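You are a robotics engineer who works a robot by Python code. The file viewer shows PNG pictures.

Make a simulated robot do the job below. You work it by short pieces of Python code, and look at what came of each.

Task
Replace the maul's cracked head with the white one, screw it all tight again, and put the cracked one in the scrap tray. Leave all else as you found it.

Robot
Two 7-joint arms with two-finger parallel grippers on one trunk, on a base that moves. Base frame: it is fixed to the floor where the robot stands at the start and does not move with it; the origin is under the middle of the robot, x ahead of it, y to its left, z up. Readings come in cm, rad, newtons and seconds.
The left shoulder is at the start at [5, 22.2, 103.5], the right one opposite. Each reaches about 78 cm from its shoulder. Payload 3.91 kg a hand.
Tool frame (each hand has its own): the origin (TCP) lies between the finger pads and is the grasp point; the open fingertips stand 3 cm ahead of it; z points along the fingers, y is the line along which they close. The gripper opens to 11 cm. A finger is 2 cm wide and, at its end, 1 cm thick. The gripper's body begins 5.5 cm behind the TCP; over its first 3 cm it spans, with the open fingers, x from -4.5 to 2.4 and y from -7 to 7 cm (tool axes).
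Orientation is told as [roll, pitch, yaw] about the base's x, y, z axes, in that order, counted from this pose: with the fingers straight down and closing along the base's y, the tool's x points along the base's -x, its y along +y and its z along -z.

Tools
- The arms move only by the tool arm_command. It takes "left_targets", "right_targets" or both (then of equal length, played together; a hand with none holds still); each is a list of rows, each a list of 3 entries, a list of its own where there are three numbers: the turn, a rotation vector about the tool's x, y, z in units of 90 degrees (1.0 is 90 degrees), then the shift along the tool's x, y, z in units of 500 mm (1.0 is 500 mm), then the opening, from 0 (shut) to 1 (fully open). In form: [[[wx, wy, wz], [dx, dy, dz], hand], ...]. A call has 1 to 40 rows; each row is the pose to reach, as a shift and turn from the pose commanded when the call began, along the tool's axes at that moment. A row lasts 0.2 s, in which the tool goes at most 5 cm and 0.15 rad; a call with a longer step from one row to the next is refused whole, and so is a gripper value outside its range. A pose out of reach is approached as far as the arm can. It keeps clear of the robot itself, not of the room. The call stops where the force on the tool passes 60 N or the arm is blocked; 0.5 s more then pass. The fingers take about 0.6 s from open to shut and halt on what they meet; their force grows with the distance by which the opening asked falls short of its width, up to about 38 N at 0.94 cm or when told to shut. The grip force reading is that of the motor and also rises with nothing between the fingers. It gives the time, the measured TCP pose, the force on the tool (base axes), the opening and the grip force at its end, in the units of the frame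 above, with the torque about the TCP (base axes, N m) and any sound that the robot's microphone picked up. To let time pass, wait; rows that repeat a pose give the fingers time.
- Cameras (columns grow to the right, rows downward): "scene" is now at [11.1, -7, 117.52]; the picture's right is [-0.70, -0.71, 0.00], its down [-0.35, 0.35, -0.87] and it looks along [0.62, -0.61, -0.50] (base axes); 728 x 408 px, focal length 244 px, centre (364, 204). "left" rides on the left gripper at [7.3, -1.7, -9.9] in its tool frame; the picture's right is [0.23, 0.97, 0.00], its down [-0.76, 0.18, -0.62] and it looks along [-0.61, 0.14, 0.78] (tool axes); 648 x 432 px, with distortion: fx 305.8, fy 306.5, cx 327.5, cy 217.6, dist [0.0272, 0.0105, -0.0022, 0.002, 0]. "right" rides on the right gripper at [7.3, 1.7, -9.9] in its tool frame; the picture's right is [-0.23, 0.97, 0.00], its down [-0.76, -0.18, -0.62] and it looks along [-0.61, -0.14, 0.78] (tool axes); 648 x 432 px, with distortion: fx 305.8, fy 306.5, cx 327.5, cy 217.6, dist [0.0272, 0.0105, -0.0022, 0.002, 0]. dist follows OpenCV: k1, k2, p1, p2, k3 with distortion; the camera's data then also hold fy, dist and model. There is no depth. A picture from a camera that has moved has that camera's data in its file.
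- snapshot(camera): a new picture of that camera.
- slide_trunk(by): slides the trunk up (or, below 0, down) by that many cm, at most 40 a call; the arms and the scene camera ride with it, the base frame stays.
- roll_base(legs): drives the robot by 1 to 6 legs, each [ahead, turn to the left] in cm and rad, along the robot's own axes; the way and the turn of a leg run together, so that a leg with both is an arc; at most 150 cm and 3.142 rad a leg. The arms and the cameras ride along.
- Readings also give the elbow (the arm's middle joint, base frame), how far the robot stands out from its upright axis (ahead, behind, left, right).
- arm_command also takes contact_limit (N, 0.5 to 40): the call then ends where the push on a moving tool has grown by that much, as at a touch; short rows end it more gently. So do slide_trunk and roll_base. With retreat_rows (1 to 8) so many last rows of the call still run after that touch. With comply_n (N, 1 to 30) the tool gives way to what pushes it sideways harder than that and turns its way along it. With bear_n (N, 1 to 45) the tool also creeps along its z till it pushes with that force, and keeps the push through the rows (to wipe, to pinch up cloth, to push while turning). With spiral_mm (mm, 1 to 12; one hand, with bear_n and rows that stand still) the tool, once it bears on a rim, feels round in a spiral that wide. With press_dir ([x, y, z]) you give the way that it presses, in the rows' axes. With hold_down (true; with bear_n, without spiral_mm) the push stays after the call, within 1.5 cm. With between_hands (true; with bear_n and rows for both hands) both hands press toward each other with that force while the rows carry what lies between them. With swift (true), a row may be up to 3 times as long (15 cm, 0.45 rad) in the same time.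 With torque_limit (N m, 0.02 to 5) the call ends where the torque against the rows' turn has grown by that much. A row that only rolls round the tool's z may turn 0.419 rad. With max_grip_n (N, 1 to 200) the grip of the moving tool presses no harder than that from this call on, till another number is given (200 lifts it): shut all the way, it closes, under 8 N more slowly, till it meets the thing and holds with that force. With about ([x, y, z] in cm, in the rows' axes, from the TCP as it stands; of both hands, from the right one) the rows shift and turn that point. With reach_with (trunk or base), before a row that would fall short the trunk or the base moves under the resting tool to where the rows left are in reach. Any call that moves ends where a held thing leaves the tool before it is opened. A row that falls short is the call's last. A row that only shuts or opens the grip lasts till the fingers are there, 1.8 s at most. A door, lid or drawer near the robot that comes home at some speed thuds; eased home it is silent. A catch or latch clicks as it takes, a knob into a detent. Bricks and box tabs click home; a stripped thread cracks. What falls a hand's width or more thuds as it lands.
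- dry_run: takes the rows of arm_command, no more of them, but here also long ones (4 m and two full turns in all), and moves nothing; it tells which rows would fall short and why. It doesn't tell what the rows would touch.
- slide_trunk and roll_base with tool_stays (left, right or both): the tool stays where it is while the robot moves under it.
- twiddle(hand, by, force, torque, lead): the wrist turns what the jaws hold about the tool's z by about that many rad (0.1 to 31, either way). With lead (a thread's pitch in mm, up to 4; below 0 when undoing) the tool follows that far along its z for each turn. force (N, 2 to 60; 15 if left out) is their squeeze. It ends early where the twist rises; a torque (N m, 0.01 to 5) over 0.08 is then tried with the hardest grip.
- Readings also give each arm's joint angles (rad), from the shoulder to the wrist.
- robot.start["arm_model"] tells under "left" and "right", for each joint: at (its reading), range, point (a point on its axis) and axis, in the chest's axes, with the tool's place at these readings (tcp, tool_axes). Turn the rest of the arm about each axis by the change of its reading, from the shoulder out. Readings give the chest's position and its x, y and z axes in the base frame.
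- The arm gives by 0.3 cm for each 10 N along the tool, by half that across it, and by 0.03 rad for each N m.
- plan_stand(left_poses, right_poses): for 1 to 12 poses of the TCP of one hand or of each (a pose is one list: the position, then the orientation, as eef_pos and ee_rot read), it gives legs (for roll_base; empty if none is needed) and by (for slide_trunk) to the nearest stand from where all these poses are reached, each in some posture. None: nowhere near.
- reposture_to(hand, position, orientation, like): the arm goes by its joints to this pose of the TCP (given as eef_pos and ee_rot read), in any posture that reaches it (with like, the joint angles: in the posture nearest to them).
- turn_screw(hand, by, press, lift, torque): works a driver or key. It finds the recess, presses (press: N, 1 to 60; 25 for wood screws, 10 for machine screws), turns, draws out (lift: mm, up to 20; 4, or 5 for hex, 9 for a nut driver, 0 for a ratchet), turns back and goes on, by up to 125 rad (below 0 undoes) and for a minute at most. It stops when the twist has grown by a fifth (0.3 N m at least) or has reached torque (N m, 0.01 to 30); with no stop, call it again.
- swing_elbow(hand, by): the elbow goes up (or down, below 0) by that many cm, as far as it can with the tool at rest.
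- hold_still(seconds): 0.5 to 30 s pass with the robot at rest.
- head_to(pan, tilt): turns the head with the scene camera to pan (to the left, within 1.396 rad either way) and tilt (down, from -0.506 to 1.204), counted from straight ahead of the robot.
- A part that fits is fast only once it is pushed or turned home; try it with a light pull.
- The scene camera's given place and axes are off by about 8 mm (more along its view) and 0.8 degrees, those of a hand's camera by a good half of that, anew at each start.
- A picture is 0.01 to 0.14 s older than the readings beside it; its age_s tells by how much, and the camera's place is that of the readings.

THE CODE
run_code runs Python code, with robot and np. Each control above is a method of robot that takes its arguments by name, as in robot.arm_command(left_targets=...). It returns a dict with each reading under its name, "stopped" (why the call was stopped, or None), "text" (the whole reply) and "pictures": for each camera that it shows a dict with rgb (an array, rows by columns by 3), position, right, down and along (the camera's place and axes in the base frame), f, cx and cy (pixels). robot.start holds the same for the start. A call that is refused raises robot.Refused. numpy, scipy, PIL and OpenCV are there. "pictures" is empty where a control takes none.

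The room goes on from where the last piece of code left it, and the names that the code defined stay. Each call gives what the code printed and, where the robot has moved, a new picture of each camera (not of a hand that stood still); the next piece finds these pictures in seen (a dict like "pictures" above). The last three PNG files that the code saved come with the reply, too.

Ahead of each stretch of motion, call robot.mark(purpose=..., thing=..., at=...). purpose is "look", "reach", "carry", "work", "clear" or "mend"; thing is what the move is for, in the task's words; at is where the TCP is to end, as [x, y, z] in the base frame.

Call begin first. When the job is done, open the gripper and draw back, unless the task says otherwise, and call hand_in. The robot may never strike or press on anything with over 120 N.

Request:
begin()

```text
The code runs in /workdir/runs/start0.
clock: 0.0
left_eef_pos: [33.81, -5.45, 112.0]
left_ee_rot: [0.0, 0.0, 0.0]
left_ft_force: [0.1, -0.4, -0.2]
left_ft_torque: [-0.05, -0.01, 0.02]
left_width: 11.01
left_finger_force: 0.1
left_joint angles: [2.119, 0.016, -1.276, 1.335, -1.068, 1.95, -1.641]
left_elbow: [30.07, 20.96, 119.42]
right_eef_pos: [15.97, -55.34, 115.74]
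right_ee_rot: [0.0, 0.0, 0.0]
right_ft_force: [-0.4, 0.2, -1.0]
right_ft_torque: [-0.01, -0.01, 0.01]
right_width: 11.01
right_finger_force: 0.1
right_joint angles: [2.461, 0.148, 1.199, 1.435, 0.7, 1.798, 1.278]
right_elbow: [22.81, -28.53, 126.58]
trunk travel left (down, up): [-27.7, 20.6]
robot x, y, heading: [-0.07, 0.17, -0.0]
stands out: [38.2, 29.3, 29.3, 62.4]
chest position: [-0.06, 0.03, 103.52]
chest axes: [[1.0, 0.0, 0.0], [0.0, 1.0, 0.0], [0.0, 0.0, 1.0]]
head pan, tilt: [-0.778, 0.52]
at 0 s; pictures: scene, right, left
```

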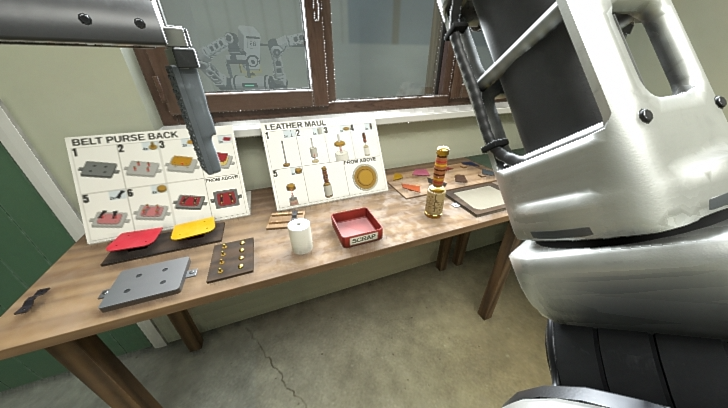

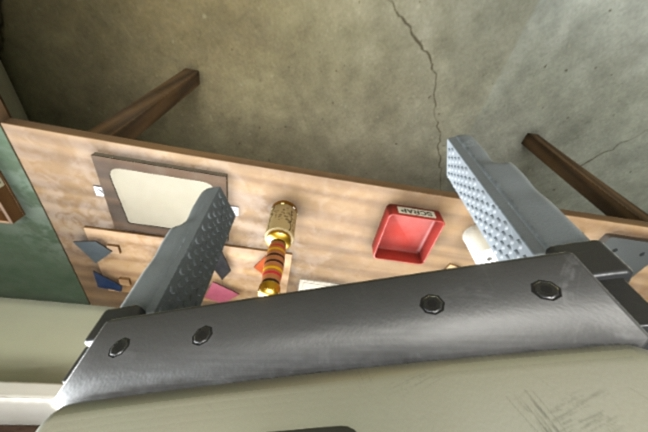

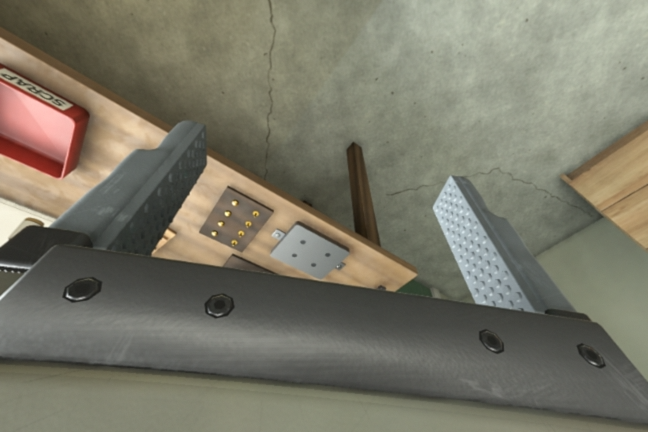

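```python
from PIL import Image
import cv2, os
print(os.getcwd())
S=robot.start
print(S.keys())
for k,p in S['pictures'].items():
    print(k,{a:b for a,b in p.items() if a!='rgb'})
print(S['arm_model'])
def crop(p,box,s,name):
    im=Image.fromarray(p['rgb'] if isinstance(p,dict) else p).crop(box)
    im=im.resize((int(im.width*s),int(im.height*s)),Image.LANCZOS); im.save(name)
crop(S['pictures']['scene'],(250,105,400,215),8,'a.png')
crop(S['pictures']['scene'],(260,130,520,270),5,'b.png')
crop(S['pictures']['right'],(200,170,520,320),4,'c.png')
```

```text
/workdir/runs/start0
dict_keys(['stopped', 'text', 'clock', 'left_eef_pos', 'left_ee_rot', 'left_ft_force', 'left_ft_torque', 'left_width', 'left_finger_force', 'left_joint angles', 'left_elbow', 'right_eef_pos', 'right_ee_rot', 'right_ft_force', 'right_ft_torque', 'right_width', 'right_finger_force', 'right_joint angles', 'right_elbow', 'trunk travel left (down, up)', 'robot x, y, heading', 'stands out', 'chest position', 'chest axes', 'head pan, tilt', 'pictures', 'arm_model'])
scene {'position': array([ 11.1 ,  -7.  , 117.52]), 'right': array([-0.7019, -0.7122,  0.    ]), 'down': array([-0.3538,  0.3487, -0.8679]), 'along': array([ 0.6181, -0.6092, -0.4968]), 'f': 244.1, 'cx': 364.0, 'cy': 204.0, 'age_s': 0.039}
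right {'position': array([  8.64, -53.72, 125.64]), 'right': array([ 2.259e-01,  9.741e-01, -8.000e-04]), 'down': array([ 0.7623, -0.1762,  0.6228]), 'along': array([ 0.6066, -0.1413, -0.7824]), 'f': 305.8, 'cx': 327.5, 'cy': 217.6, 'fy': 306.5, 'dist': array([ 0.0272,  0.0105, -0.0022,  0.002 ,  0.    ]), 'model': 'radial', 'age_s': 0.035}
left {'position': array([ 26.44,  -7.13, 121.86]), 'right': array([-0.2283,  0.9736, -0.0013]), 'down': array([0.7609, 0.1793, 0.6237]), 'along': array([ 0.6075,  0.1414, -0.7817]), 'f': 305.8, 'cx': 327.5, 'cy': 217.6, 'fy': 306.5, 'dist': array([ 0.0272,  0.0105, -0.0022,  0.002 ,  0.    ]), 'model': 'radial', 'age_s': 0.05}
{'left': {'at': [2.11918, 0.01641, -1.27636, 1.33518, -1.06884, 1.95006, -1.64043], 'range': [[-1.15192, 2.96706], [-0.40143, 2.56563], [-2.56563, 2.56563], [0.03491, 2.51327], [-2.86234, 2.86234], [-2.00713, 2.00713], [-3.00197, 3.00197]], 'point': [[5.0, 15.78, 0.0], [5.0, 22.22, 0.0], [12.62, 22.37, 4.65], [30.12, 20.8, 16.02], [32.44, 12.74, 20.33], [33.72, -5.41, 27.59], [33.72, -5.41, 22.09]], 'axis': [[0.0, -1.0, 0.0], [-0.5212, 0.0, 0.8534], [-0.8533, -0.0165, -0.5212], [0.5029, -0.2902, -0.8142], [-0.0652, 0.9265, -0.3705], [0.9975, 0.0703, 0.0002], [-0.0002, 0.0003, 1.0]], 'slides': [False, False, False, False, False, False, False], 'tcp': [33.72, -5.41, 8.59], 'tool_axes': [[-1.0, -0.0006, -0.0002], [-0.0006, 1.0, -0.0003], [0.0002, -0.0003, -1.0]]}, 'right': {'at': [2.46109, 0.14783, 1.19817, 1.43449, 0.7004, 1.79804, 1.27758], 'range': [[-1.15192, 2.96706], [-0.40143, 2.56563], [-2.56563, 2.56563], [0.03491, 2.51327], [-2.86234, 2.86234], [-2.00713, 2.00713], [-3.00197, 3.00197]], 'point': [[5.0, -15.78, 0.0], [5.0, -22.22, 0.0], [10.56, -23.54, 6.86], [22.78, -28.45, 23.12], [21.53, -37.09, 26.69],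 [16.02, -55.35, 31.12], [16.02, -55.35, 25.62]], 'axis': [[0.0, -1.0, 0.0], [0.7772, 0.0, -0.6292], [0.6224, -0.1473, 0.7687], [0.6901, -0.3601, -0.6277], [-0.2812, -0.9327, 0.2258], [0.9574, -0.2887, 0.0001], [0.0, -0.0005, -1.0]], 'slides': [False, False, False, False, False, False, False], 'tcp': [16.02, -55.36, 12.12], 'tool_axes': [[-1.0, -0.0003, 0.0], [-0.0003, 1.0, -0.0005], [0.0, -0.0005, -1.0]]}}
at 0 s; pictures: a.png, b.png, c.png
```

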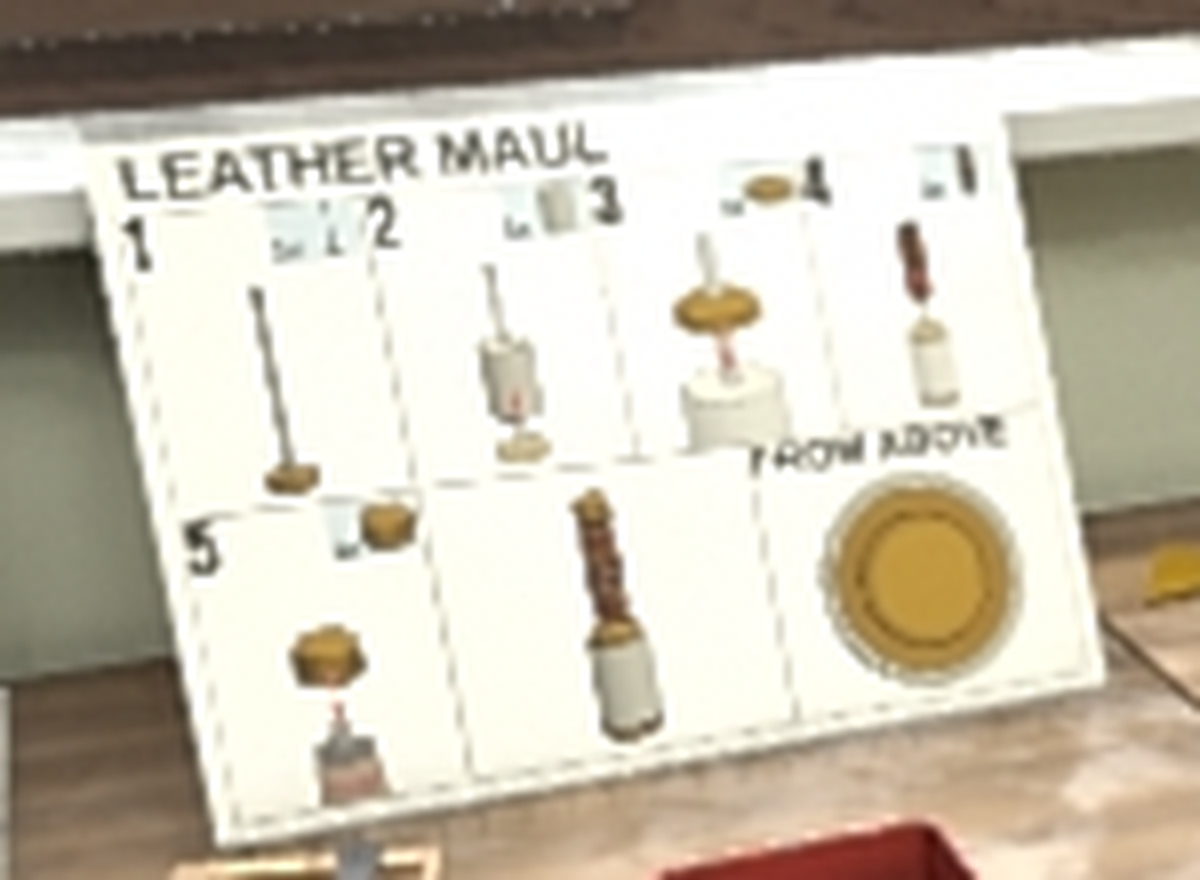

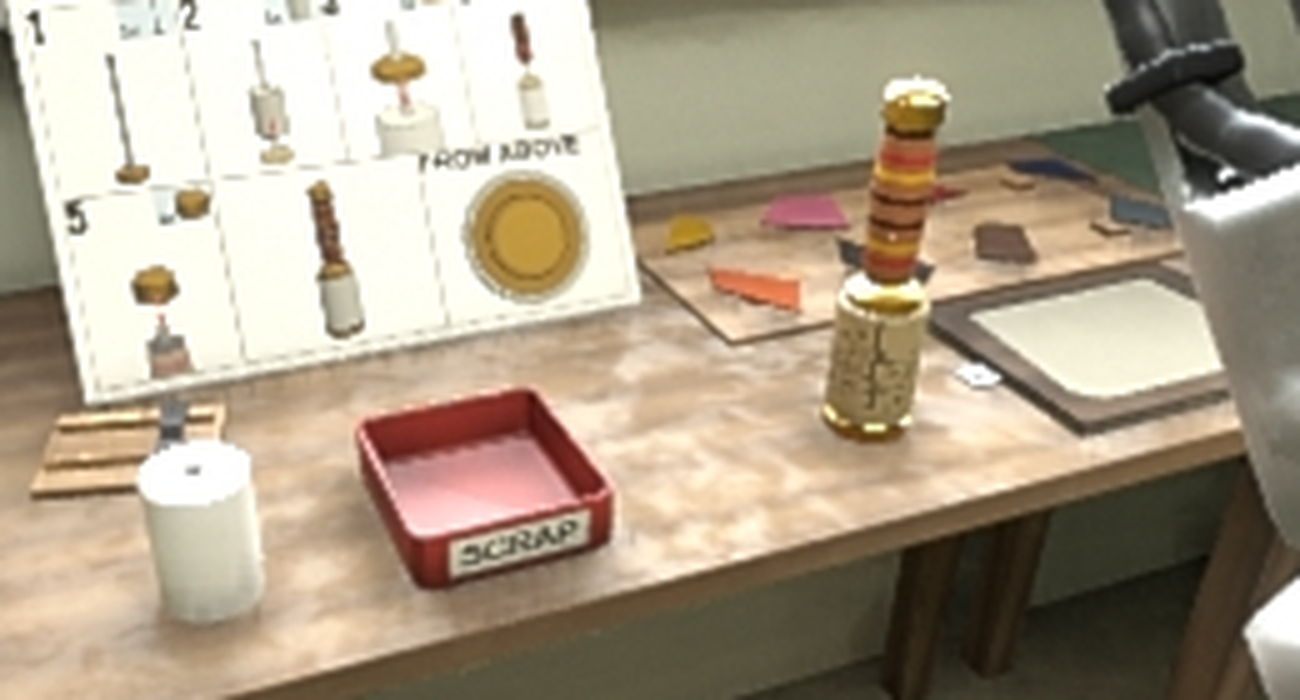

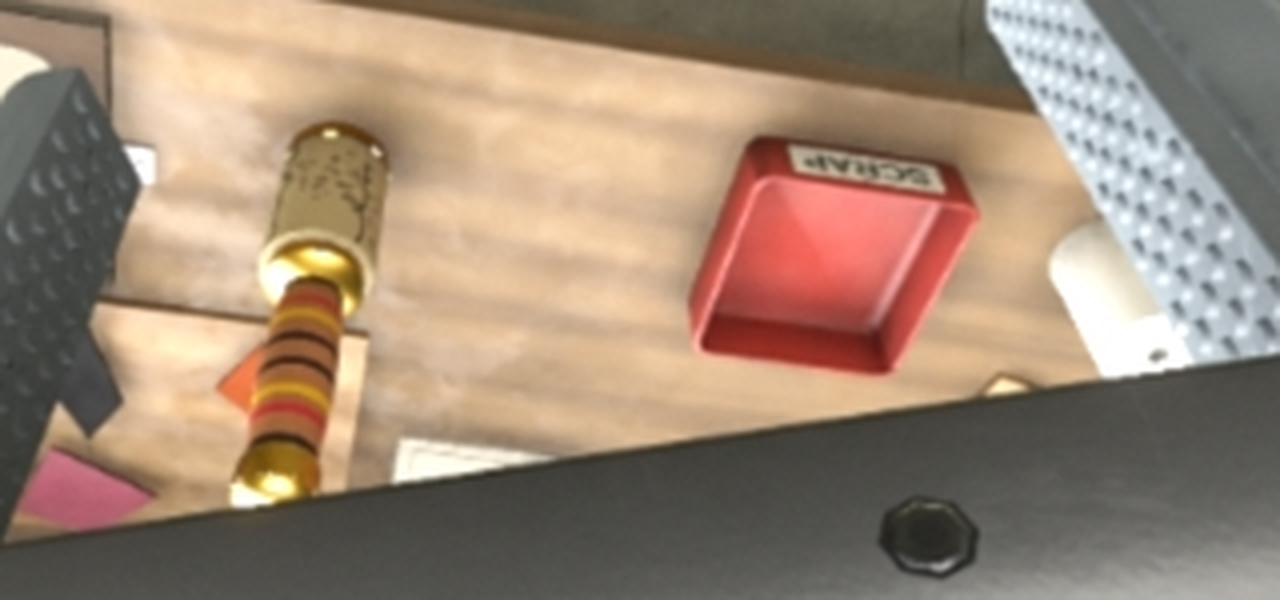

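```python
from scipy.spatial.transform import Rotation as Rot
np.set_printoptions(precision=3,suppress=True,linewidth=150)
def K(p): return np.array([[p['f'],0,p['cx']],[0,p.get('fy',p['f']),p['cy']],[0,0,1.]])
def D(p): return np.array(p.get('dist',np.zeros(5)),float)
def Rc(p): return np.array([p['right'],p['down'],p['along']]).T
def ray(p,uv):
    n=cv2.undistortPoints(np.array([[uv]],float),K(p),D(p))[0,0]
    d=Rc(p)@np.array([n[0],n[1],1.]); return np.array(p['position'],float),d/np.linalg.norm(d)
def proj(p,X):
    X=np.atleast_2d(np.array(X,float)); c=(X-p['position'])@Rc(p)
    return cv2.projectPoints(c,np.zeros(3),np.zeros(3),K(p),D(p))[0][:,0]
def onz(p,uv,z):
    o,d=ray(p,uv); return o+d*(z-o[2])/d[2]
def tri(*a):
    A=np.zeros((3,3));b=np.zeros(3);rs=[]
    for p,uv in a:
        o,d=ray(p,uv);M=np.eye(3)-np.outer(d,d);A+=M;b+=M@o;rs.append((M,o))
    X=np.linalg.solve(A,b); return X,[round(float(np.linalg.norm(M@(X-o))),2) for M,o in rs]
P0=S['pictures'];s0,r0,l0=P0['scene'],P0['right'],P0['left']
def cs(x,y): return (260+x/5-.5,130+y/5-.5)
def cr(x,y): return (200+x/4-.5,170+y/4-.5)
print('cap',tri((s0,cs(916,102)),(r0,cr(274,480))))
print('handle bottom',tri((s0,cs(888,277)),(r0,cr(312,298))))
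print('tray rim far right',tri((s0,cs(533,390)),(r0,cr(697,350))))
print('tray rim far left',tri((s0,cs(360,420)),(r0,cr(890,373))))
print('tray rim near left',tri((s0,cs(418,540)),(r0,cr(976,208))))
print('white hole',tri((s0,cs(194,470)),(r0,cr(1158,355))))
print('board corner',tri((s0,cs(732,343)),(r0,cr(367,335))))
print('tab',tri((s0,cs(978,376)),(r0,cr(135,165))))
print('table corner',tri((s0,(0,355)),(l0,(417,272))))
print('rivet tray',tri((s0,(206,283)),(l0,(273,211))),tri((s0,(254,272)),(l0,(228,186))))
```

```text
cap (array([ 43.801, -71.212,  95.936]), [0.35, 0.35])
handle bottom (array([ 44.059, -71.32 ,  85.048]), [0.01, 0.01])
tray rim far right (array([ 58.843, -54.881,  77.674]), [0.16, 0.16])
tray rim far left (array([ 63.35 , -44.528,  77.73 ]), [0.05, 0.05])
tray rim near left (array([ 52.39 , -39.765,  77.231]), [0.07, 0.07])
white hole (array([ 60.902, -31.928,  81.289]), [0.02, 0.02])
board corner (array([ 56.684, -73.647,  74.65 ]), [0.01, 0.01])
tab (array([ 41.502, -81.472,  75.06 ]), [0.16, 0.16])
table corner (array([72.812, 22.889, 74.569]), [1.78, 1.78])
rivet tray (array([64.054, -9.113, 74.536]), [0.16, 0.16]) (array([ 61.106, -18.331,  73.322]), [0.1, 0.1])
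at 0 s; pictures: none, as the robot has not moved
```

```python
def plan(p,z,x0,x1,y0,y1,s=8,o=(0,0),th=0):
    xs=np.arange(x1,x0,-1/s);ys=np.arange(y1,y0,-1/s)
    X,Y=np.meshgrid(xs,ys,indexing='ij')
    c_,s_=np.cos(th),np.sin(th)
    P=np.stack([o[0]+c_*X-s_*Y,o[1]+s_*X+c_*Y,np.full_like(X,z)],-1).reshape(-1,3)
    uv=proj(p,P); c=(P-p['position'])@Rc(p)
    bad=(c[:,2]<1)|(np.hypot(c[:,0],c[:,1])>2*c[:,2]); uv[bad]=-10
    uv=uv.reshape(X.shape+(2,)).astype(np.float32)
    im=cv2.remap(p['rgb'],uv[...,0],uv[...,1],cv2.INTER_CUBIC).copy()
    for x in range(int(np.ceil(x0/10))*10,int(x1)+1,10):
        v=int((x1-x)*s);cv2.line(im,(0,v),(im.shape[1],v),(0,255,255),1);cv2.putText(im,str(x),(2,v-2),0,.45,(0,255,255))
    for y in range(int(np.ceil(y0/10))*10,int(y1)+1,10):
        u=int((y1-y)*s);cv2.line(im,(u,0),(u,im.shape[0]),(0,255,255),1);cv2.putText(im,str(y),(u+2,12),0,.45,(0,255,255))
    return im
Image.fromarray(plan(s0,74.4,-10,130,-150,40,6)).save('a.png')
Image.fromarray(plan(r0,74.4,-10,130,-150,40,6)).save('b.png')
for uv in [(3,123),(200,157),(440,196),(640,228)]: print(onz(r0,uv,74.4))
for uv in [(197,72),(527,137)]: print('leg',onz(r0,uv,0))
for uv in [(486,318),(192,349),(442,269),(458,264)]: print('leg',onz(s0,uv,0))
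print(onz(l0,(354,144),0))
```

```text
[  16.702 -111.311   74.4  ]
[ 29.225 -82.681  74.4  ]
[ 48.086 -39.638  74.4  ]
[66.141  0.655 74.4  ]
leg [  26.704 -108.721    0.   ]
leg [82.595 16.46   0.   ]
leg [  24.396 -111.516   -0.   ]
leg [115.87    4.582   0.   ]
leg [  59.471 -127.106    0.   ]
leg [  54.267 -139.02     0.   ]
[79.553 16.755  0.   ]
at 0 s; pictures: a.png, b.png
```

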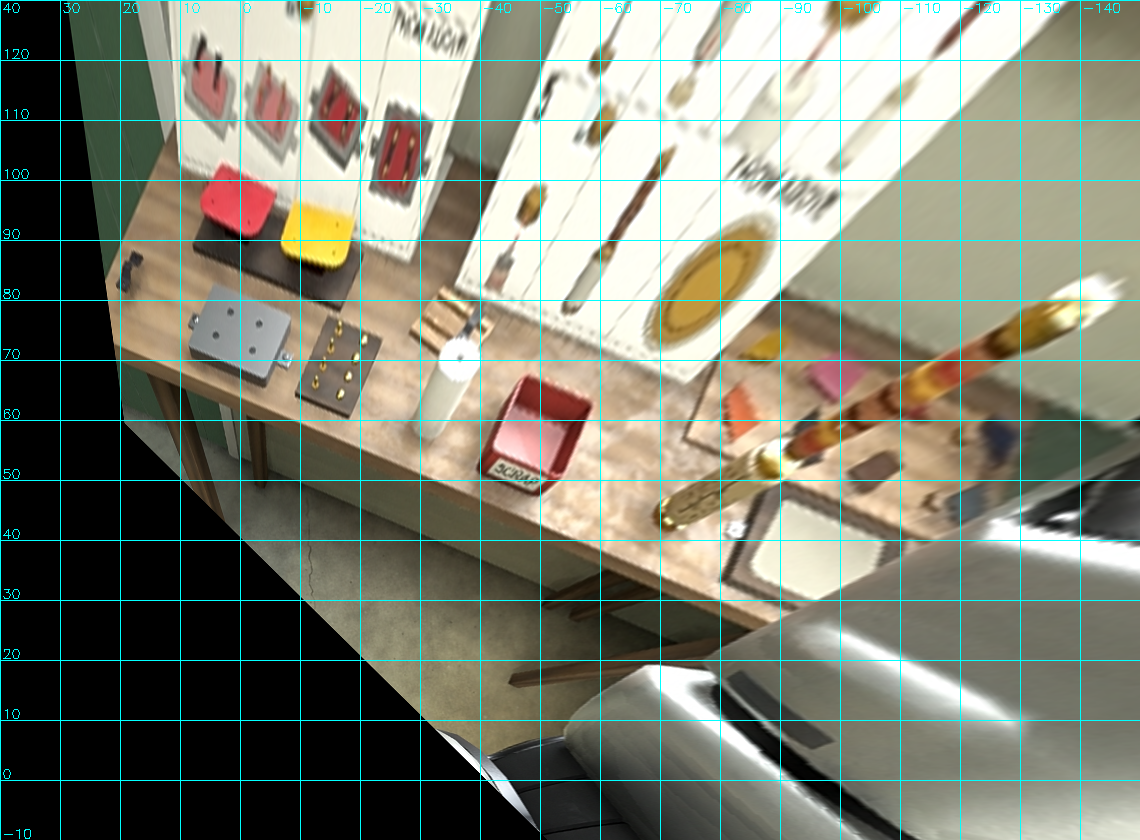

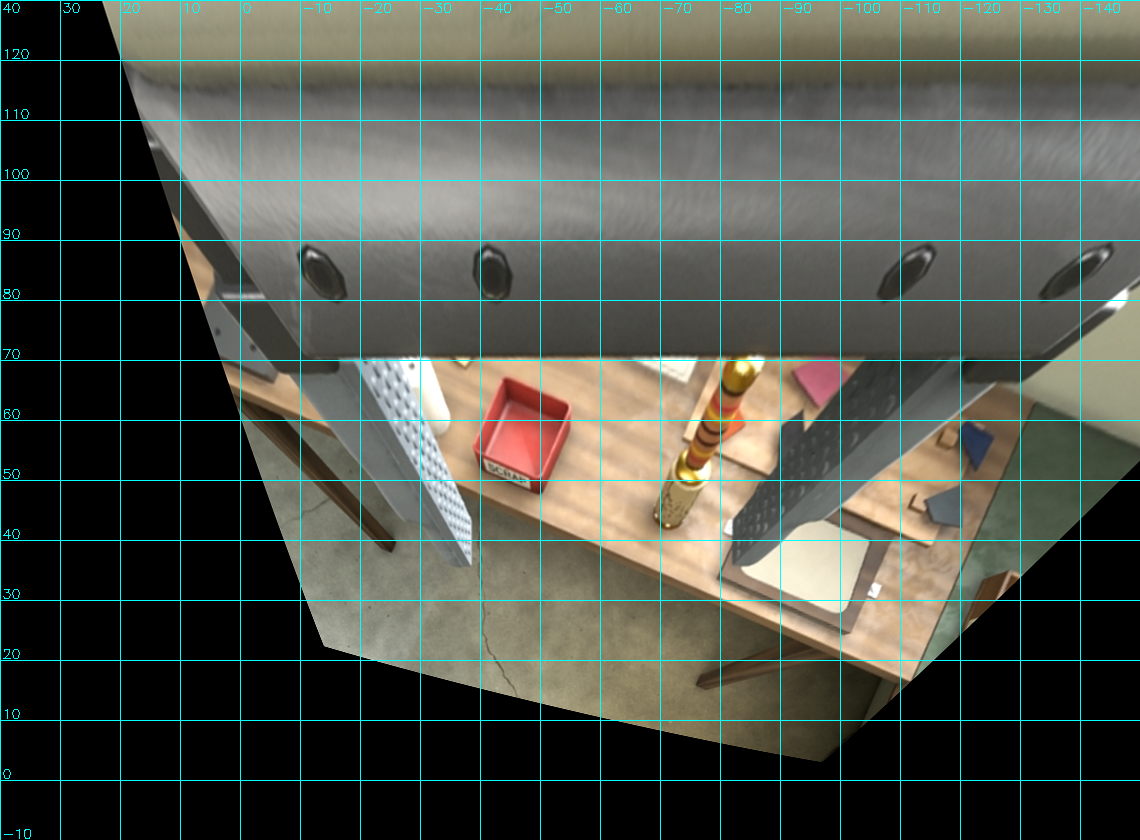

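```python
from scipy.optimize import least_squares
AM=S['arm_model']
R0=np.diag([-1.,1,-1])
def Rrpy(e): return Rot.from_euler('xyz',e).as_matrix()@R0
def rpy(R): return Rot.from_matrix(R@R0.T).as_euler('xyz')
def fk(h,q):
    m=AM[h];R=np.eye(3);t=np.zeros(3);pts=[]
    for i in range(7):
        a=np.array(m['axis'][i]);a=a/np.linalg.norm(a);p=np.array(m['point'][i])
        pts.append(R@p+t)
        Ri=Rot.from_rotvec(a*(q[i]-m['at'][i])).as_matrix()
        t=R@(p-Ri@p)+t;R=R@Ri
    return R@np.array(m['tcp'])+t,R@np.array(m['tool_axes']).T,np.array(pts)
def ik(h,p,R,q0,w=0.3):
    rg=np.array(AM[h]['range'])
    def f(q):
        a,b,_=fk(h,q);return np.r_[a-p,30*Rot.from_matrix(b@R.T).as_rotvec(),w*(q-q0)]
    r=least_squares(f,np.clip(q0,rg[:,0]+.02,rg[:,1]-.02),bounds=(rg[:,0]+.01,rg[:,1]-.01))
    return r.x,np.linalg.norm(r.fun[:6])
TH=-0.415
nU=np.array([np.cos(TH),np.sin(TH),0]);nV=np.array([-np.sin(TH),np.cos(TH),0]);ez=np.array([0,0,1.])
def W(u,v,z): return u*nU+v*nV+z*ez
def UV(P): return np.array([np.dot(P,nU),np.dot(P,nV),P[2]])
print(UV([44,-71.3,0]),UV([60.9,-31.9,0]),UV([55.6,-47.3,0]),UV([48.1,-39.6,0]))
st=np.array([23,-42,103.5])
q=np.array(AM['left']['at'])
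for nm,p,yaw in [('pre',(58,-34,90),-.9),('hold',(68,-46,77),-.9),('top',(68,-46,102),-.9),('tray',(69,-21,80),-.3),('white',(68,-4.6,79),0)]:
    q,e=ik('left',np.array(p)-st,Rrpy([0,-np.radians(55),yaw]),q);print(nm,q,round(e,2),fk('left',q)[2][3]+[0,0,103.5])
for yaw in (0,.8,1.57):
  q=np.array(AM['right']['at'])
  for nm,p in [('pre',(62,-55,110)),('cap',(69,-47.5,98)),('top',(69,-47.5,108)),('table',(76,-36,78))]:
    q,e=ik('right',np.array(p)-st,Rrpy([0,0,yaw]),q);print(yaw,nm,q,round(e,2),fk('right',q)[2][3]+[0,0,103.5])
crop(s0,(185,15,320,105),8,'a.png')
print(onz(l0,(562,177),0),onz(l0,(562,177),75))
```

```text
[ 69.013 -47.507   0.   ] [68.592 -4.638  0.   ] [ 69.951 -20.868   0.   ] [ 59.983 -16.845   0.   ]
pre [ 1.443  1.12  -1.561  2.503 -2.255  0.737 -2.408] 1.43 [ 19.632  48.145 101.635]
hold [ 1.103  0.548 -1.579  1.92  -2.694  0.688 -2.301] 0.01 [28.583 36.03  91.55 ]
top [ 1.592  0.53  -1.263  2.013 -1.98   1.06  -2.46 ] 0.01 [ 31.625  35.614 104.662]
tray [ 0.902  1.195 -1.324  2.237 -2.852  0.821 -1.988] 0.02 [15.292 49.189 95.989]
white [-0.175  1.45  -0.265  2.131 -2.852  0.632 -1.925] 0.08 [ 6.183 51.699 99.113]
0 pre [ 2.675 -0.391  2.556  1.225  0.637  1.809  2.793] 9.7 [ 19.049 -11.901 127.7  ]
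0 cap [ 2.174 -0.391  2.556  0.767  0.779  1.73   2.992] 12.26 [ 28.956 -11.901 117.96 ]
0 top [ 2.372 -0.391  2.556  0.741  0.754  1.883  2.992] 9.71 [ 25.647 -11.901 122.387]
0 table [ 1.589 -0.391  2.556  0.414  0.892  1.313  2.992] 14.25 [ 32.958 -11.901 102.338]
0.8 pre [ 2.675 -0.391  2.556  1.224  0.637  1.809  1.993] 9.7 [ 19.049 -11.901 127.7  ]
0.8 cap [ 1.881 -0.385  2.556  0.045  0.695  1.997  2.713] 10.63 [ 32.172 -12.082 110.455]
0.8 top [ 2.211 -0.391  2.556  0.355  0.761  1.997  2.543] 7.69 [ 28.406 -11.901 118.835]
0.8 table [ 1.457 -0.391  2.556  0.045  0.671  1.477  2.697] 7.51 [ 32.563 -11.901  98.674]
1.57 pre [ 2.675 -0.391  2.556  1.224  0.637  1.809  1.223] 9.7 [ 19.049 -11.901 127.7  ]
1.57 cap [ 1.881 -0.385  2.556  0.045  0.695  1.997  1.943] 10.63 [ 32.173 -12.083 110.455]
1.57 top [ 2.211 -0.391  2.556  0.355  0.761  1.997  1.772] 7.69 [ 28.405 -11.901 118.836]
1.57 table [ 1.457 -0.391  2.556  0.045  0.671  1.477  1.927] 7.51 [ 32.563 -11.901  98.674]
[ 74.323 112.557   0.   ] [44.853 38.894 75.   ]
at 0 s; pictures: a.png
```

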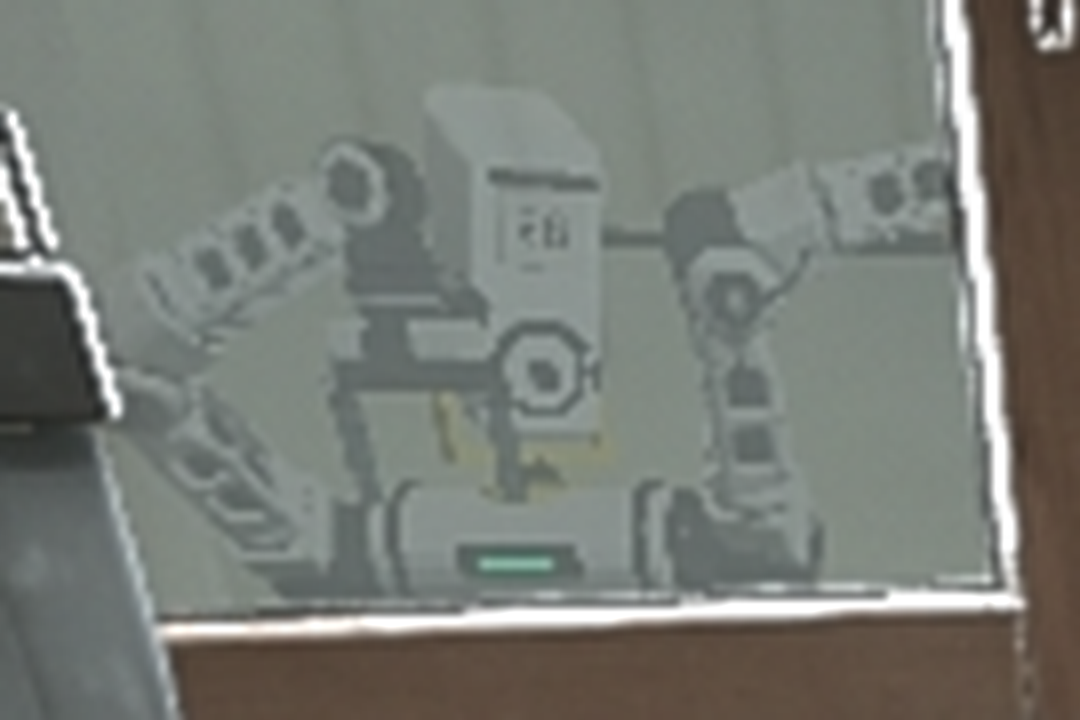

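```python
rng=np.random.default_rng(0)
def ikm(h,p,R,n=25):
    rg=np.array(AM[h]['range']);mid=rg.mean(1);half=(rg[:,1]-rg[:,0])/2;out=[]
    for i in range(n):
        q0=mid+half*rng.uniform(-.9,.9,7)
        def f(q):
            a,b,_=fk(h,q);return np.r_[a-p,30*Rot.from_matrix(b@R.T).as_rotvec(),0.5*((q-mid)/half)**3]
        r=least_squares(f,q0,bounds=(rg[:,0],rg[:,1]),max_nfev=60)
        if np.linalg.norm(r.fun[:6])<.2 and not any(np.abs(r.x-o).max()<.4 for o in out): out.append(r.x)
    return out
for yaw in (0,.8):
  for nm,p in [('cap',(69,-47.5,98)),('top',(69,-47.5,108))]:
    for q in ikm('right',np.array(p)-st,Rrpy([0,0,yaw]),12): print(yaw,nm,q,fk('right',q)[2][3]+[0,0,103.5])
for q in ikm('left',np.array((68,-46,78))-st,Rrpy([0,-np.radians(55),-.9]),12): print('L',q,fk('left',q)[2][3]+[0,0,103.5])
```

```text
0 cap [ 1.992  0.34  -1.717  1.461  1.964 -1.615  1.1  ] [ 31.326 -30.279 114.965]
0 cap [ 2.033  0.333 -1.776  1.461 -1.134  1.577 -2.057] [ 30.93  -30.097 115.952]
0 top [ 2.179  0.258 -1.716  1.231  2.122 -1.78   0.988] [ 29.203 -27.908 119.972]
0 top [ 2.223  0.25  -1.791  1.231 -0.962  1.742 -2.178] [ 28.567 -27.699 120.936]
0.8 cap [ 1.991  0.34  -1.716  1.461  1.964 -1.615  0.301] [ 31.332 -30.284 114.947]
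0.8 top [ 2.178  0.258 -1.715  1.231  2.121 -1.781  0.189] [ 29.207 -27.912 119.964]
0.8 top [ 2.144  0.262 -1.659  1.232 -1.064  1.809 -2.934] [ 29.678 -28.013 119.213]
L [ 0.23  -0.012 -0.484  1.937 -2.713  1.232  2.82 ] [13.499 20.94  74.938]
L [ 1.101  0.552 -1.547  1.938 -2.66   0.714 -2.332] [28.552 36.126 91.601]
L [ 0.646  0.432 -1.023  1.938  0.548 -0.932  0.298] [22.529 33.136 81.977]
at 0 s; pictures: none, as the robot has not moved
```

```python
def show(r,keys=('eef_pos','ee_rot','ft_force','ft_torque','width','finger_force','joint angles'),hands=('left','right')):
    global LAST; LAST=r
    print('stopped:',r['stopped'],'| t',r.get('clock'),'chest',r.get('chest position'))
    for h in hands:
        print(h,'uv',UV(r[h+'_eef_pos']),*[f"{k}={r.get(h+'_'+k)}" for k in keys])
ql,e=ik('left',np.array([42,14,106-103.5]),Rrpy([0,-np.radians(55),-.9]),np.array([1.5,.6,-1.3,2.1,1.0,-1.0,.6]));print(ql,e)
qr,e=ik('right',np.array([40,-16,110-103.5]),Rrpy([0,0,.67]),np.array([2.178,.258,-1.715,1.231,2.121,-1.781,0.3]));print(qr,e)
robot.mark(purpose='reach',thing="maul's cracked head",at=[42,14,106])
r=robot.reposture_to(hand='left',position=[42,14,106],orientation=[0,-float(np.radians(55)),-.9],like=ql.tolist());show(r)
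robot.mark(purpose='reach',thing="maul's screw cap",at=[40,-16,110])
r=robot.reposture_to(hand='right',position=[40,-16,110],orientation=[0,0,.67],like=qr.tolist());show(r);print(r['text'])
```

```text
[ 1.529  1.131 -0.998  2.178  1.684 -1.073  0.218] 0.006766385456211417
[ 2.289  0.635 -1.694  1.596  2.164 -1.856  0.341] 0.002990813396803818
stopped: None | t 4.4 chest [0.0, 0.08, 103.47]
left uv [ 32.787  29.679 105.96 ] eef_pos=[41.97, 13.94, 105.96] ee_rot=[-0.002, -0.96, -0.897] ft_force=[-0.2, 0.0, -0.1] ft_torque=[-0.02, 0.03, 0.02] width=11.01 finger_force=0.2 joint angles=[1.73, 1.173, -1.234, 2.18, 1.738, -0.977, 0.202]
right uv [ 36.927 -44.204 115.74 ] eef_pos=[15.97, -55.34, 115.74] ee_rot=[0.0, 0.0, 0.0] ft_force=[-0.9, -0.5, 1.4] ft_torque=[0.0, -0.03, 0.01] width=11.01 finger_force=0.1 joint angles=[2.459, 0.147, 1.199, 1.438, 0.702, 1.796, 1.276]
Traceback (most recent call last):
  File "code6", line 12, in <module>
    r=robot.reposture_to(hand='right',position=[40,-16,110],orientation=[0,0,.67],like=qr.tolist());show(r);print(r['text'])
Refused: it found no way there; nothing moved
at 4 s; pictures: scene, left
```

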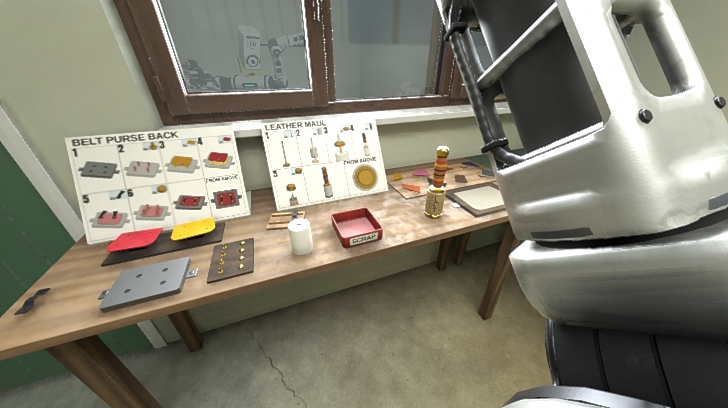

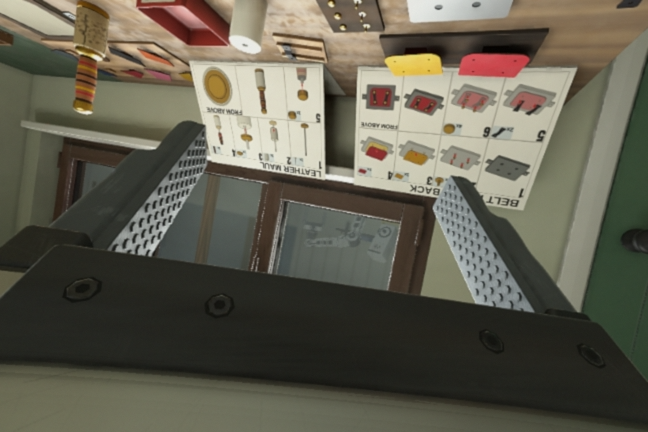

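```python
def pose(h,r=None):
    r=r or LAST; return np.array(r[h+'_eef_pos'],float),Rrpy(r[h+'_ee_rot'])
def row(p0,Ra,p,R,g):
    return [(Rot.from_matrix(Ra.T@R).as_rotvec()/(np.pi/2)).tolist(),(Ra.T@(p-p0)/50).tolist(),float(np.clip(g,0,1))]
q0=np.array(LAST['right_joint angles'])
def dev(q0,q1):
    a=fk('right',q0)[0];b=fk('right',q1)[0];d=(b-a)/np.linalg.norm(b-a)
    P=np.array([fk('right',q0+(q1-q0)*t)[0] for t in np.linspace(0,1,21)])
    e=(P-a)-np.outer((P-a)@d,d);return round(np.linalg.norm(e,axis=1).max(),1),round(P[:,2].min()-min(a[2],b[2]),1)
print(dev(q0,qr))
for tp in [(40,-16,110),(46,-22,108),(42,-32,110)]:
  for yaw in (0,.67,-.8):
    for g in ([2.178,.258,-1.715,1.231,2.121,-1.781,0.3],[2.2,.258,-1.7,1.231,-1,1.781,-2.],[2.2,.258,-1.7,1.231,-1,1.781,2.9]):
        q1,e=ik('right',np.array(tp)-[0,0,103.5],Rrpy([0,0,yaw]),np.array(g))
        if e<.2: print(tp,yaw,q1,dev(q0,q1))
p0,Ra=pose('right')
for tp in [(46,-22,108),(46,-6,100)]:
    rows=[row(p0,Ra,p0+(np.array(tp)-p0)*t,Rrpy([0,0,.67*t]),1) for t in np.linspace(.05,1,20)]
    print(robot.dry_run(right_targets=rows)['text'])
```

```text
(np.float64(60.2), np.float64(0.0))
(40, -16, 110) 0 [ 2.384  0.62  -1.829  1.596  2.228 -1.79   0.962] (np.float64(61.5), np.float64(0.0))
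(40, -16, 110) 0 [ 2.27   0.637 -1.668  1.596 -0.989  1.868 -2.121] (np.float64(38.9), np.float64(0.0))
(40, -16, 110) 0.67 [ 2.289  0.635 -1.694  1.596  2.164 -1.856  0.341] (np.float64(60.2), np.float64(0.0))
(40, -16, 110) 0.67 [ 2.19   0.639 -1.556  1.596 -1.041  1.925 -2.754] (np.float64(37.5), np.float64(0.0))
(40, -16, 110) -0.8 [ 2.525  0.576 -2.034  1.595  2.336 -1.693  1.677] (np.float64(63.5), np.float64(0.0))
(40, -16, 110) -0.8 [ 2.381  0.62  -1.826  1.596 -0.915  1.791 -1.378] (np.float64(40.8), np.float64(0.0))
(46, -22, 108) 0 [ 2.276  0.664 -1.863  1.406  2.085 -1.818  0.725] (np.float64(62.5), np.float64(-0.0))
(46, -22, 108) 0 [ 2.203  0.677 -1.747  1.407 -1.118  1.871 -2.387] (np.float64(42.0), np.float64(0.0))
(46, -22, 108) 0.67 [ 2.214  0.676 -1.764  1.406  2.032 -1.863  0.08 ] (np.float64(61.5), np.float64(0.0))
(46, -22, 108) 0.67 [ 2.03   0.685 -1.473  1.415 -1.257  1.997 -2.992] (np.float64(38.8), np.float64(0.0))
(46, -22, 108) 0.67 [ 2.588  0.495 -2.417  1.406 -0.709  1.569  2.992] (np.float64(49.8), np.float64(0.0))
(46, -22, 108) -0.8 [ 2.369  0.635 -2.016  1.406  2.17  -1.748  1.48 ] (np.float64(64.1), np.float64(0.0))
(46, -22, 108) -0.8 [ 2.275  0.664 -1.862  1.406 -1.057  1.818 -1.616] (np.float64(43.3), np.float64(0.0))
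(42, -32, 110) 0 [ 2.358  0.924 -1.842  1.477  2.011 -1.975  0.58 ] (np.float64(61.0), np.float64(0.0))
(42, -32, 110) 0 [ 2.318  0.93  -1.783  1.478 -1.153  1.997 -2.55 ] (np.float64(41.0), np.float64(0.0))
(42, -32, 110) 0.67 [ 2.319  0.93  -1.785  1.477  1.989 -1.997 -0.079] (np.float64(60.4), np.float64(0.0))
(42, -32, 110) 0.67 [ 2.526  0.879 -2.104  1.478 -1.025  1.871  2.992] (np.float64(44.6), np.float64(-0.0))
(42, -32, 110) -0.8 [ 2.442  0.906 -1.97   1.477  2.061 -1.925  1.352] (np.float64(62.5), np.float64(-0.0))
(42, -32, 110) -0.8 [ 2.357  0.924 -1.842  1.478 -1.131  1.975 -1.762] (np.float64(41.7), np.float64(0.0))
right hand would fall short: row 11, 12, 13, 14, 15, 16, 17, 18, 19, 20 (row 11: the arm would meet the robot's body; short by 2.0 cm and 0.035 rad; another posture of the arm reaches the last pose; with reach_with the robot looks for a place from which the rows are in reach)
right hand would fall short: row 8, 9, 10, 11, 12, 13, 14, 15, 16, 17, 18, 19, 20 (row 8: joint 2, 6 at its end (1 is at the shoulder); short by 2.1 cm and 0.017 rad; another posture of the arm reaches the last pose; with reach_with the robot looks for a place from which the rows are in reach)
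at 4 s; pictures: scene
```

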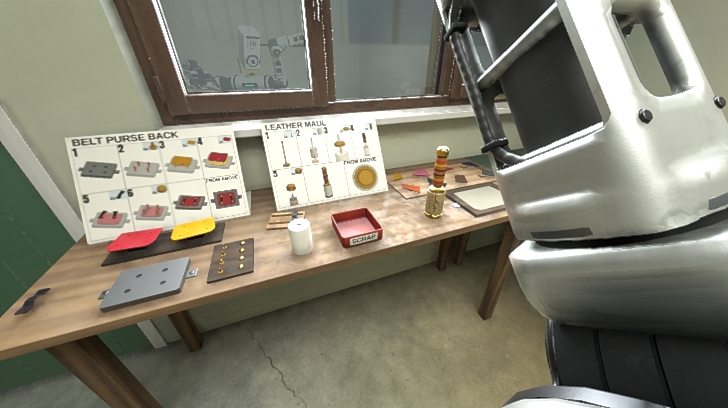

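```python
import time
done=False
for g,yaws in (([2.178,.258,-1.715,1.231,2.121,-1.781,0.3],(.67,0)),([2.2,.258,-1.7,1.231,-1,1.781,-2.],(0,-.8))):
  for tp in [(46,-20,106),(42,-16,103),(50,-24,104)]:
    for yaw in yaws:
        q1,e=ik('right',np.array(tp)-[0,0,103.5],Rrpy([0,0,yaw]),np.array(g))
        t=time.time()
        try:
            robot.mark(purpose='reach',thing="maul's screw cap",at=list(tp))
            r=robot.reposture_to(hand='right',position=list(tp),orientation=[0,0,yaw],like=q1.tolist());done=True
            print(tp,yaw,q1);show(r);print(r['text']);break
        except robot.Refused as ex: print(tp,yaw,ex,round(time.time()-t,1))
    if done:break
  if done:break
```

```text
(46, -20, 106) 0.67 it found no way there; nothing moved 1.2
(46, -20, 106) 0 it found no way there; nothing moved 1.2
(42, -16, 103) 0.67 [ 2.177  0.668 -1.762  1.691  2.061 -1.707  0.341]
stopped: None | t 16.2 chest [-0.05, 0.02, 103.44]
left uv [ 32.806  29.709 105.97 ] eef_pos=[42.0, 13.96, 105.97] ee_rot=[-0.001, -0.961, -0.901] ft_force=[-0.8, 0.6, -0.1] ft_torque=[0.05, 0.01, 0.01] width=11.01 finger_force=0.1 joint angles=[1.717, 1.171, -1.216, 2.178, 1.735, -0.984, 0.202]
right uv [ 44.841   2.196 102.93 ] eef_pos=[41.92, -16.07, 102.93] ee_rot=[-0.004, -0.001, 0.666] ft_force=[-0.6, 0.0, 0.0] ft_torque=[0.0, 0.02, -0.02] width=11.01 finger_force=0.1 joint angles=[2.128, 0.674, -1.693, 1.693, 2.026, -1.744, 0.367]
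clock: 16.2
left_eef_pos: [42.0, 13.96, 105.97]
left_ee_rot: [-0.001, -0.961, -0.901]
left_ft_force: [-0.8, 0.6, -0.1]
left_ft_torque: [0.05, 0.01, 0.01]
left_width: 11.01
left_finger_force: 0.1
left_joint angles: [1.717, 1.171, -1.216, 2.178, 1.735, -0.984, 0.202]
left_elbow: [18.02, 48.94, 106.21]
right_eef_pos: [41.92, -16.07, 102.93]
right_ee_rot: [-0.004, -0.001, 0.666]
right_ft_force: [-0.6, 0.0, 0.0]
right_ft_torque: [0.0, 0.02, -0.02]
right_width: 11.01
right_finger_force: 0.1
right_joint angles: [2.128, 0.674, -1.693, 1.693, 2.026, -1.744, 0.367]
right_elbow: [25.95, -39.38, 116.28]
trunk travel left (down, up): [-27.7, 20.6]
robot x, y, heading: [-0.07, 0.17, -0.0]
stands out: [49.0, 29.3, 55.5, 45.7]
chest position: [-0.05, 0.02, 103.44]
chest axes: [[1.0, 0.0, 0.0], [0.0, 1.0, 0.0], [0.0, 0.0, 1.0]]
head pan, tilt: [-0.778, 0.52]
at 16 s; pictures: scene, right
```

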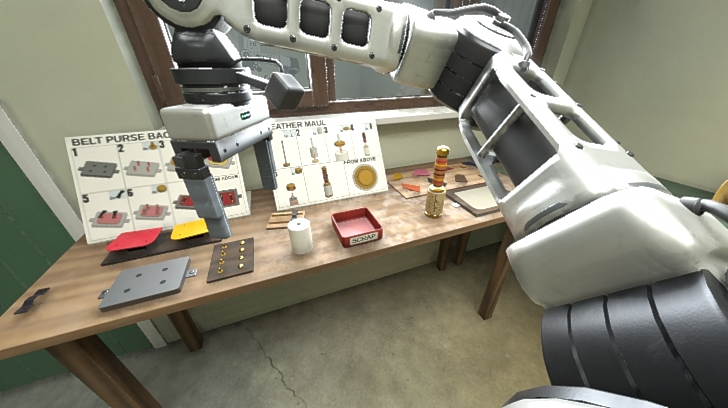

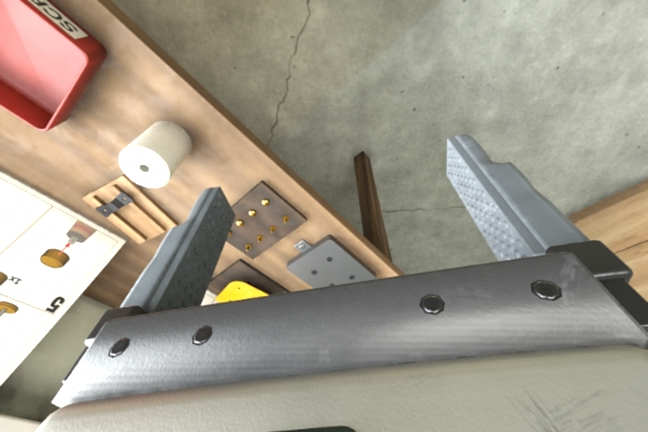

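```python
P1=dict(seen)
crop(seen['scene'],(500,0,728,300),4,'a.png')
crop(seen['right'],(0,80,260,380),4,'b.png')
crop(seen['scene'],(130,0,330,250),4,'c.png')
```

```text
at 16 s; pictures: a.png, b.png, c.png
```

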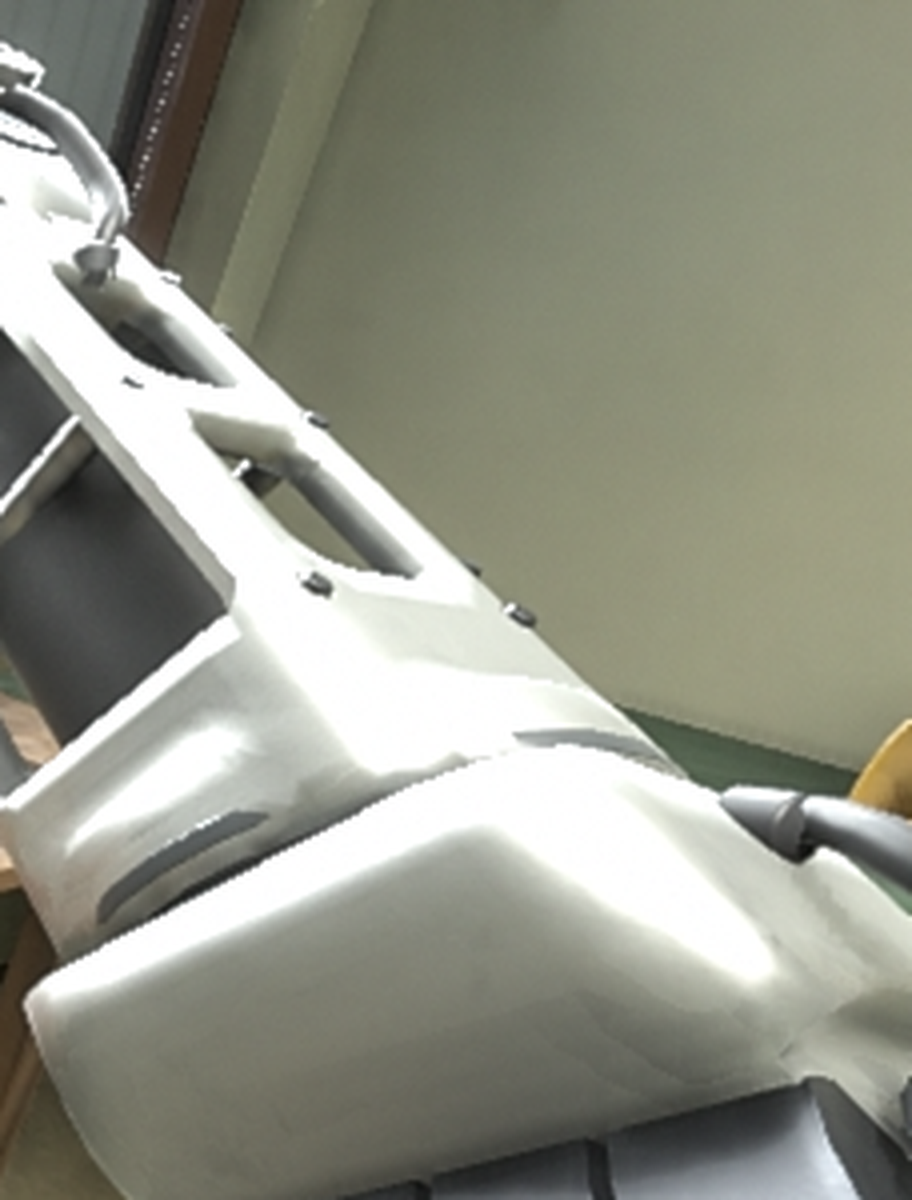

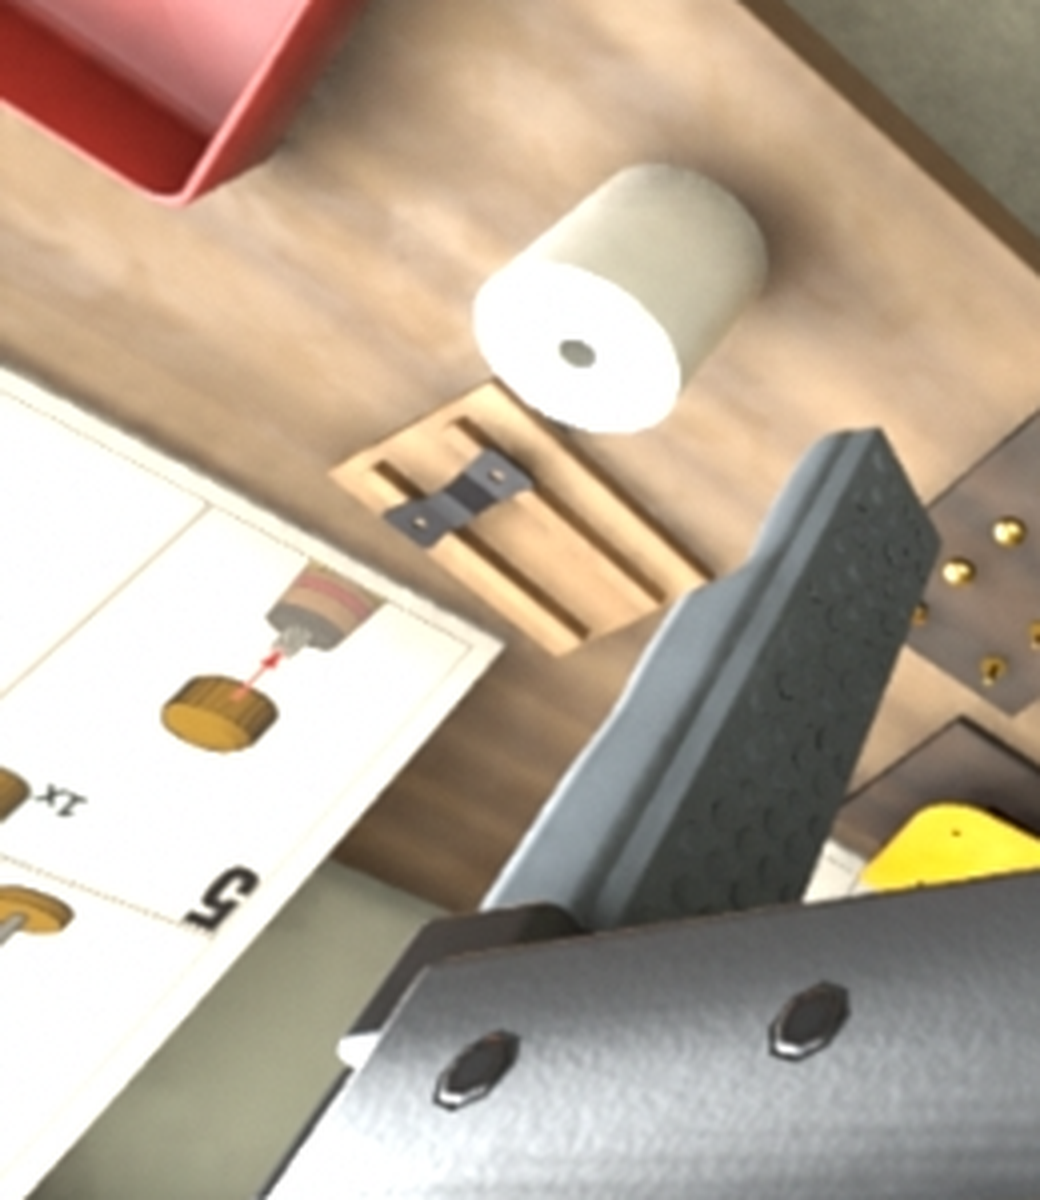

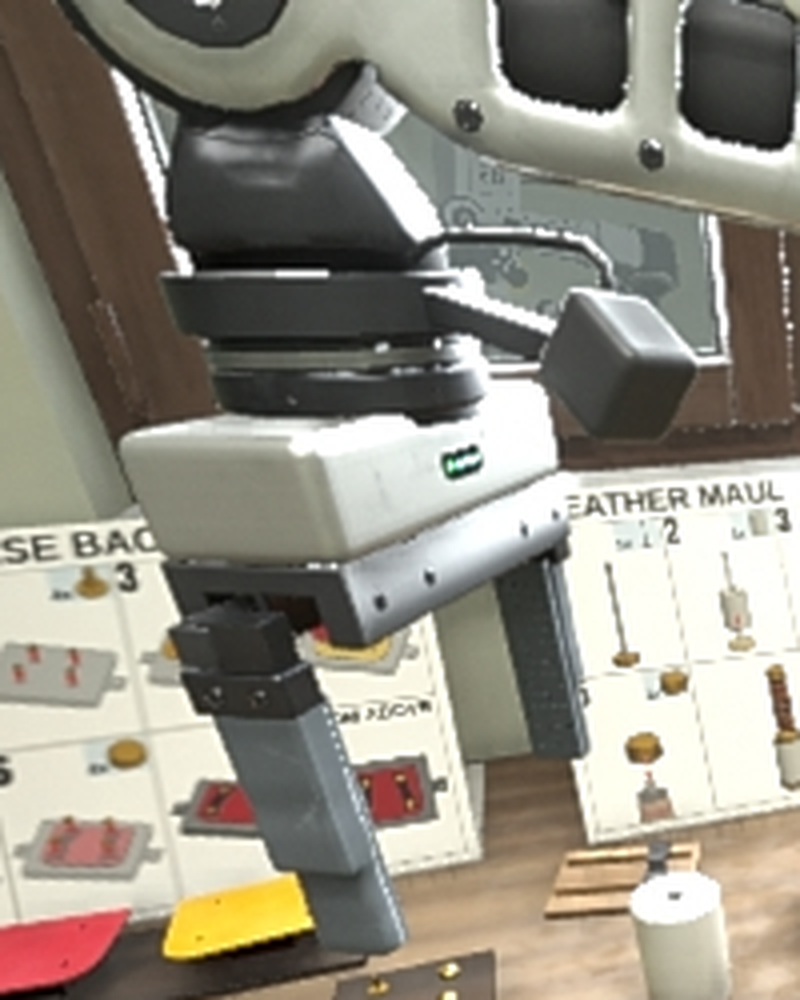

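```python
robot.mark(purpose='reach',thing="maul",at=W(65,-58,103).tolist())
r=robot.head_to(pan=-0.05,tilt=0.72)
r=robot.roll_base(legs=[[0,-1.485]]);show(r);print(r['robot x, y, heading'])
```

```text
stopped: None | t 21.7 chest [-0.04, 0.02, 103.44]
left uv [ 32.854 -29.825 106.06 ] eef_pos=[18.04, -40.54, 106.06] ee_rot=[-0.001, -0.963, -2.375] ft_force=[0.6, -0.2, 0.5] ft_torque=[0.03, -0.01, 0.02] width=11.01 finger_force=0.0 joint angles=[1.716, 1.169, -1.216, 2.178, 1.735, -0.984, 0.202]
right uv [  6.608 -44.438 103.06 ] eef_pos=[-11.87, -43.33, 103.06] ee_rot=[0.0, -0.001, -0.806] ft_force=[0.2, -0.9, 0.8] ft_torque=[0.0, 0.02, 0.01] width=11.01 finger_force=0.2 joint angles=[2.124, 0.677, -1.689, 1.693, 2.028, -1.745, 0.363]
[-0.11, -0.16, -1.475]
at 22 s; pictures: scene, right, left
```

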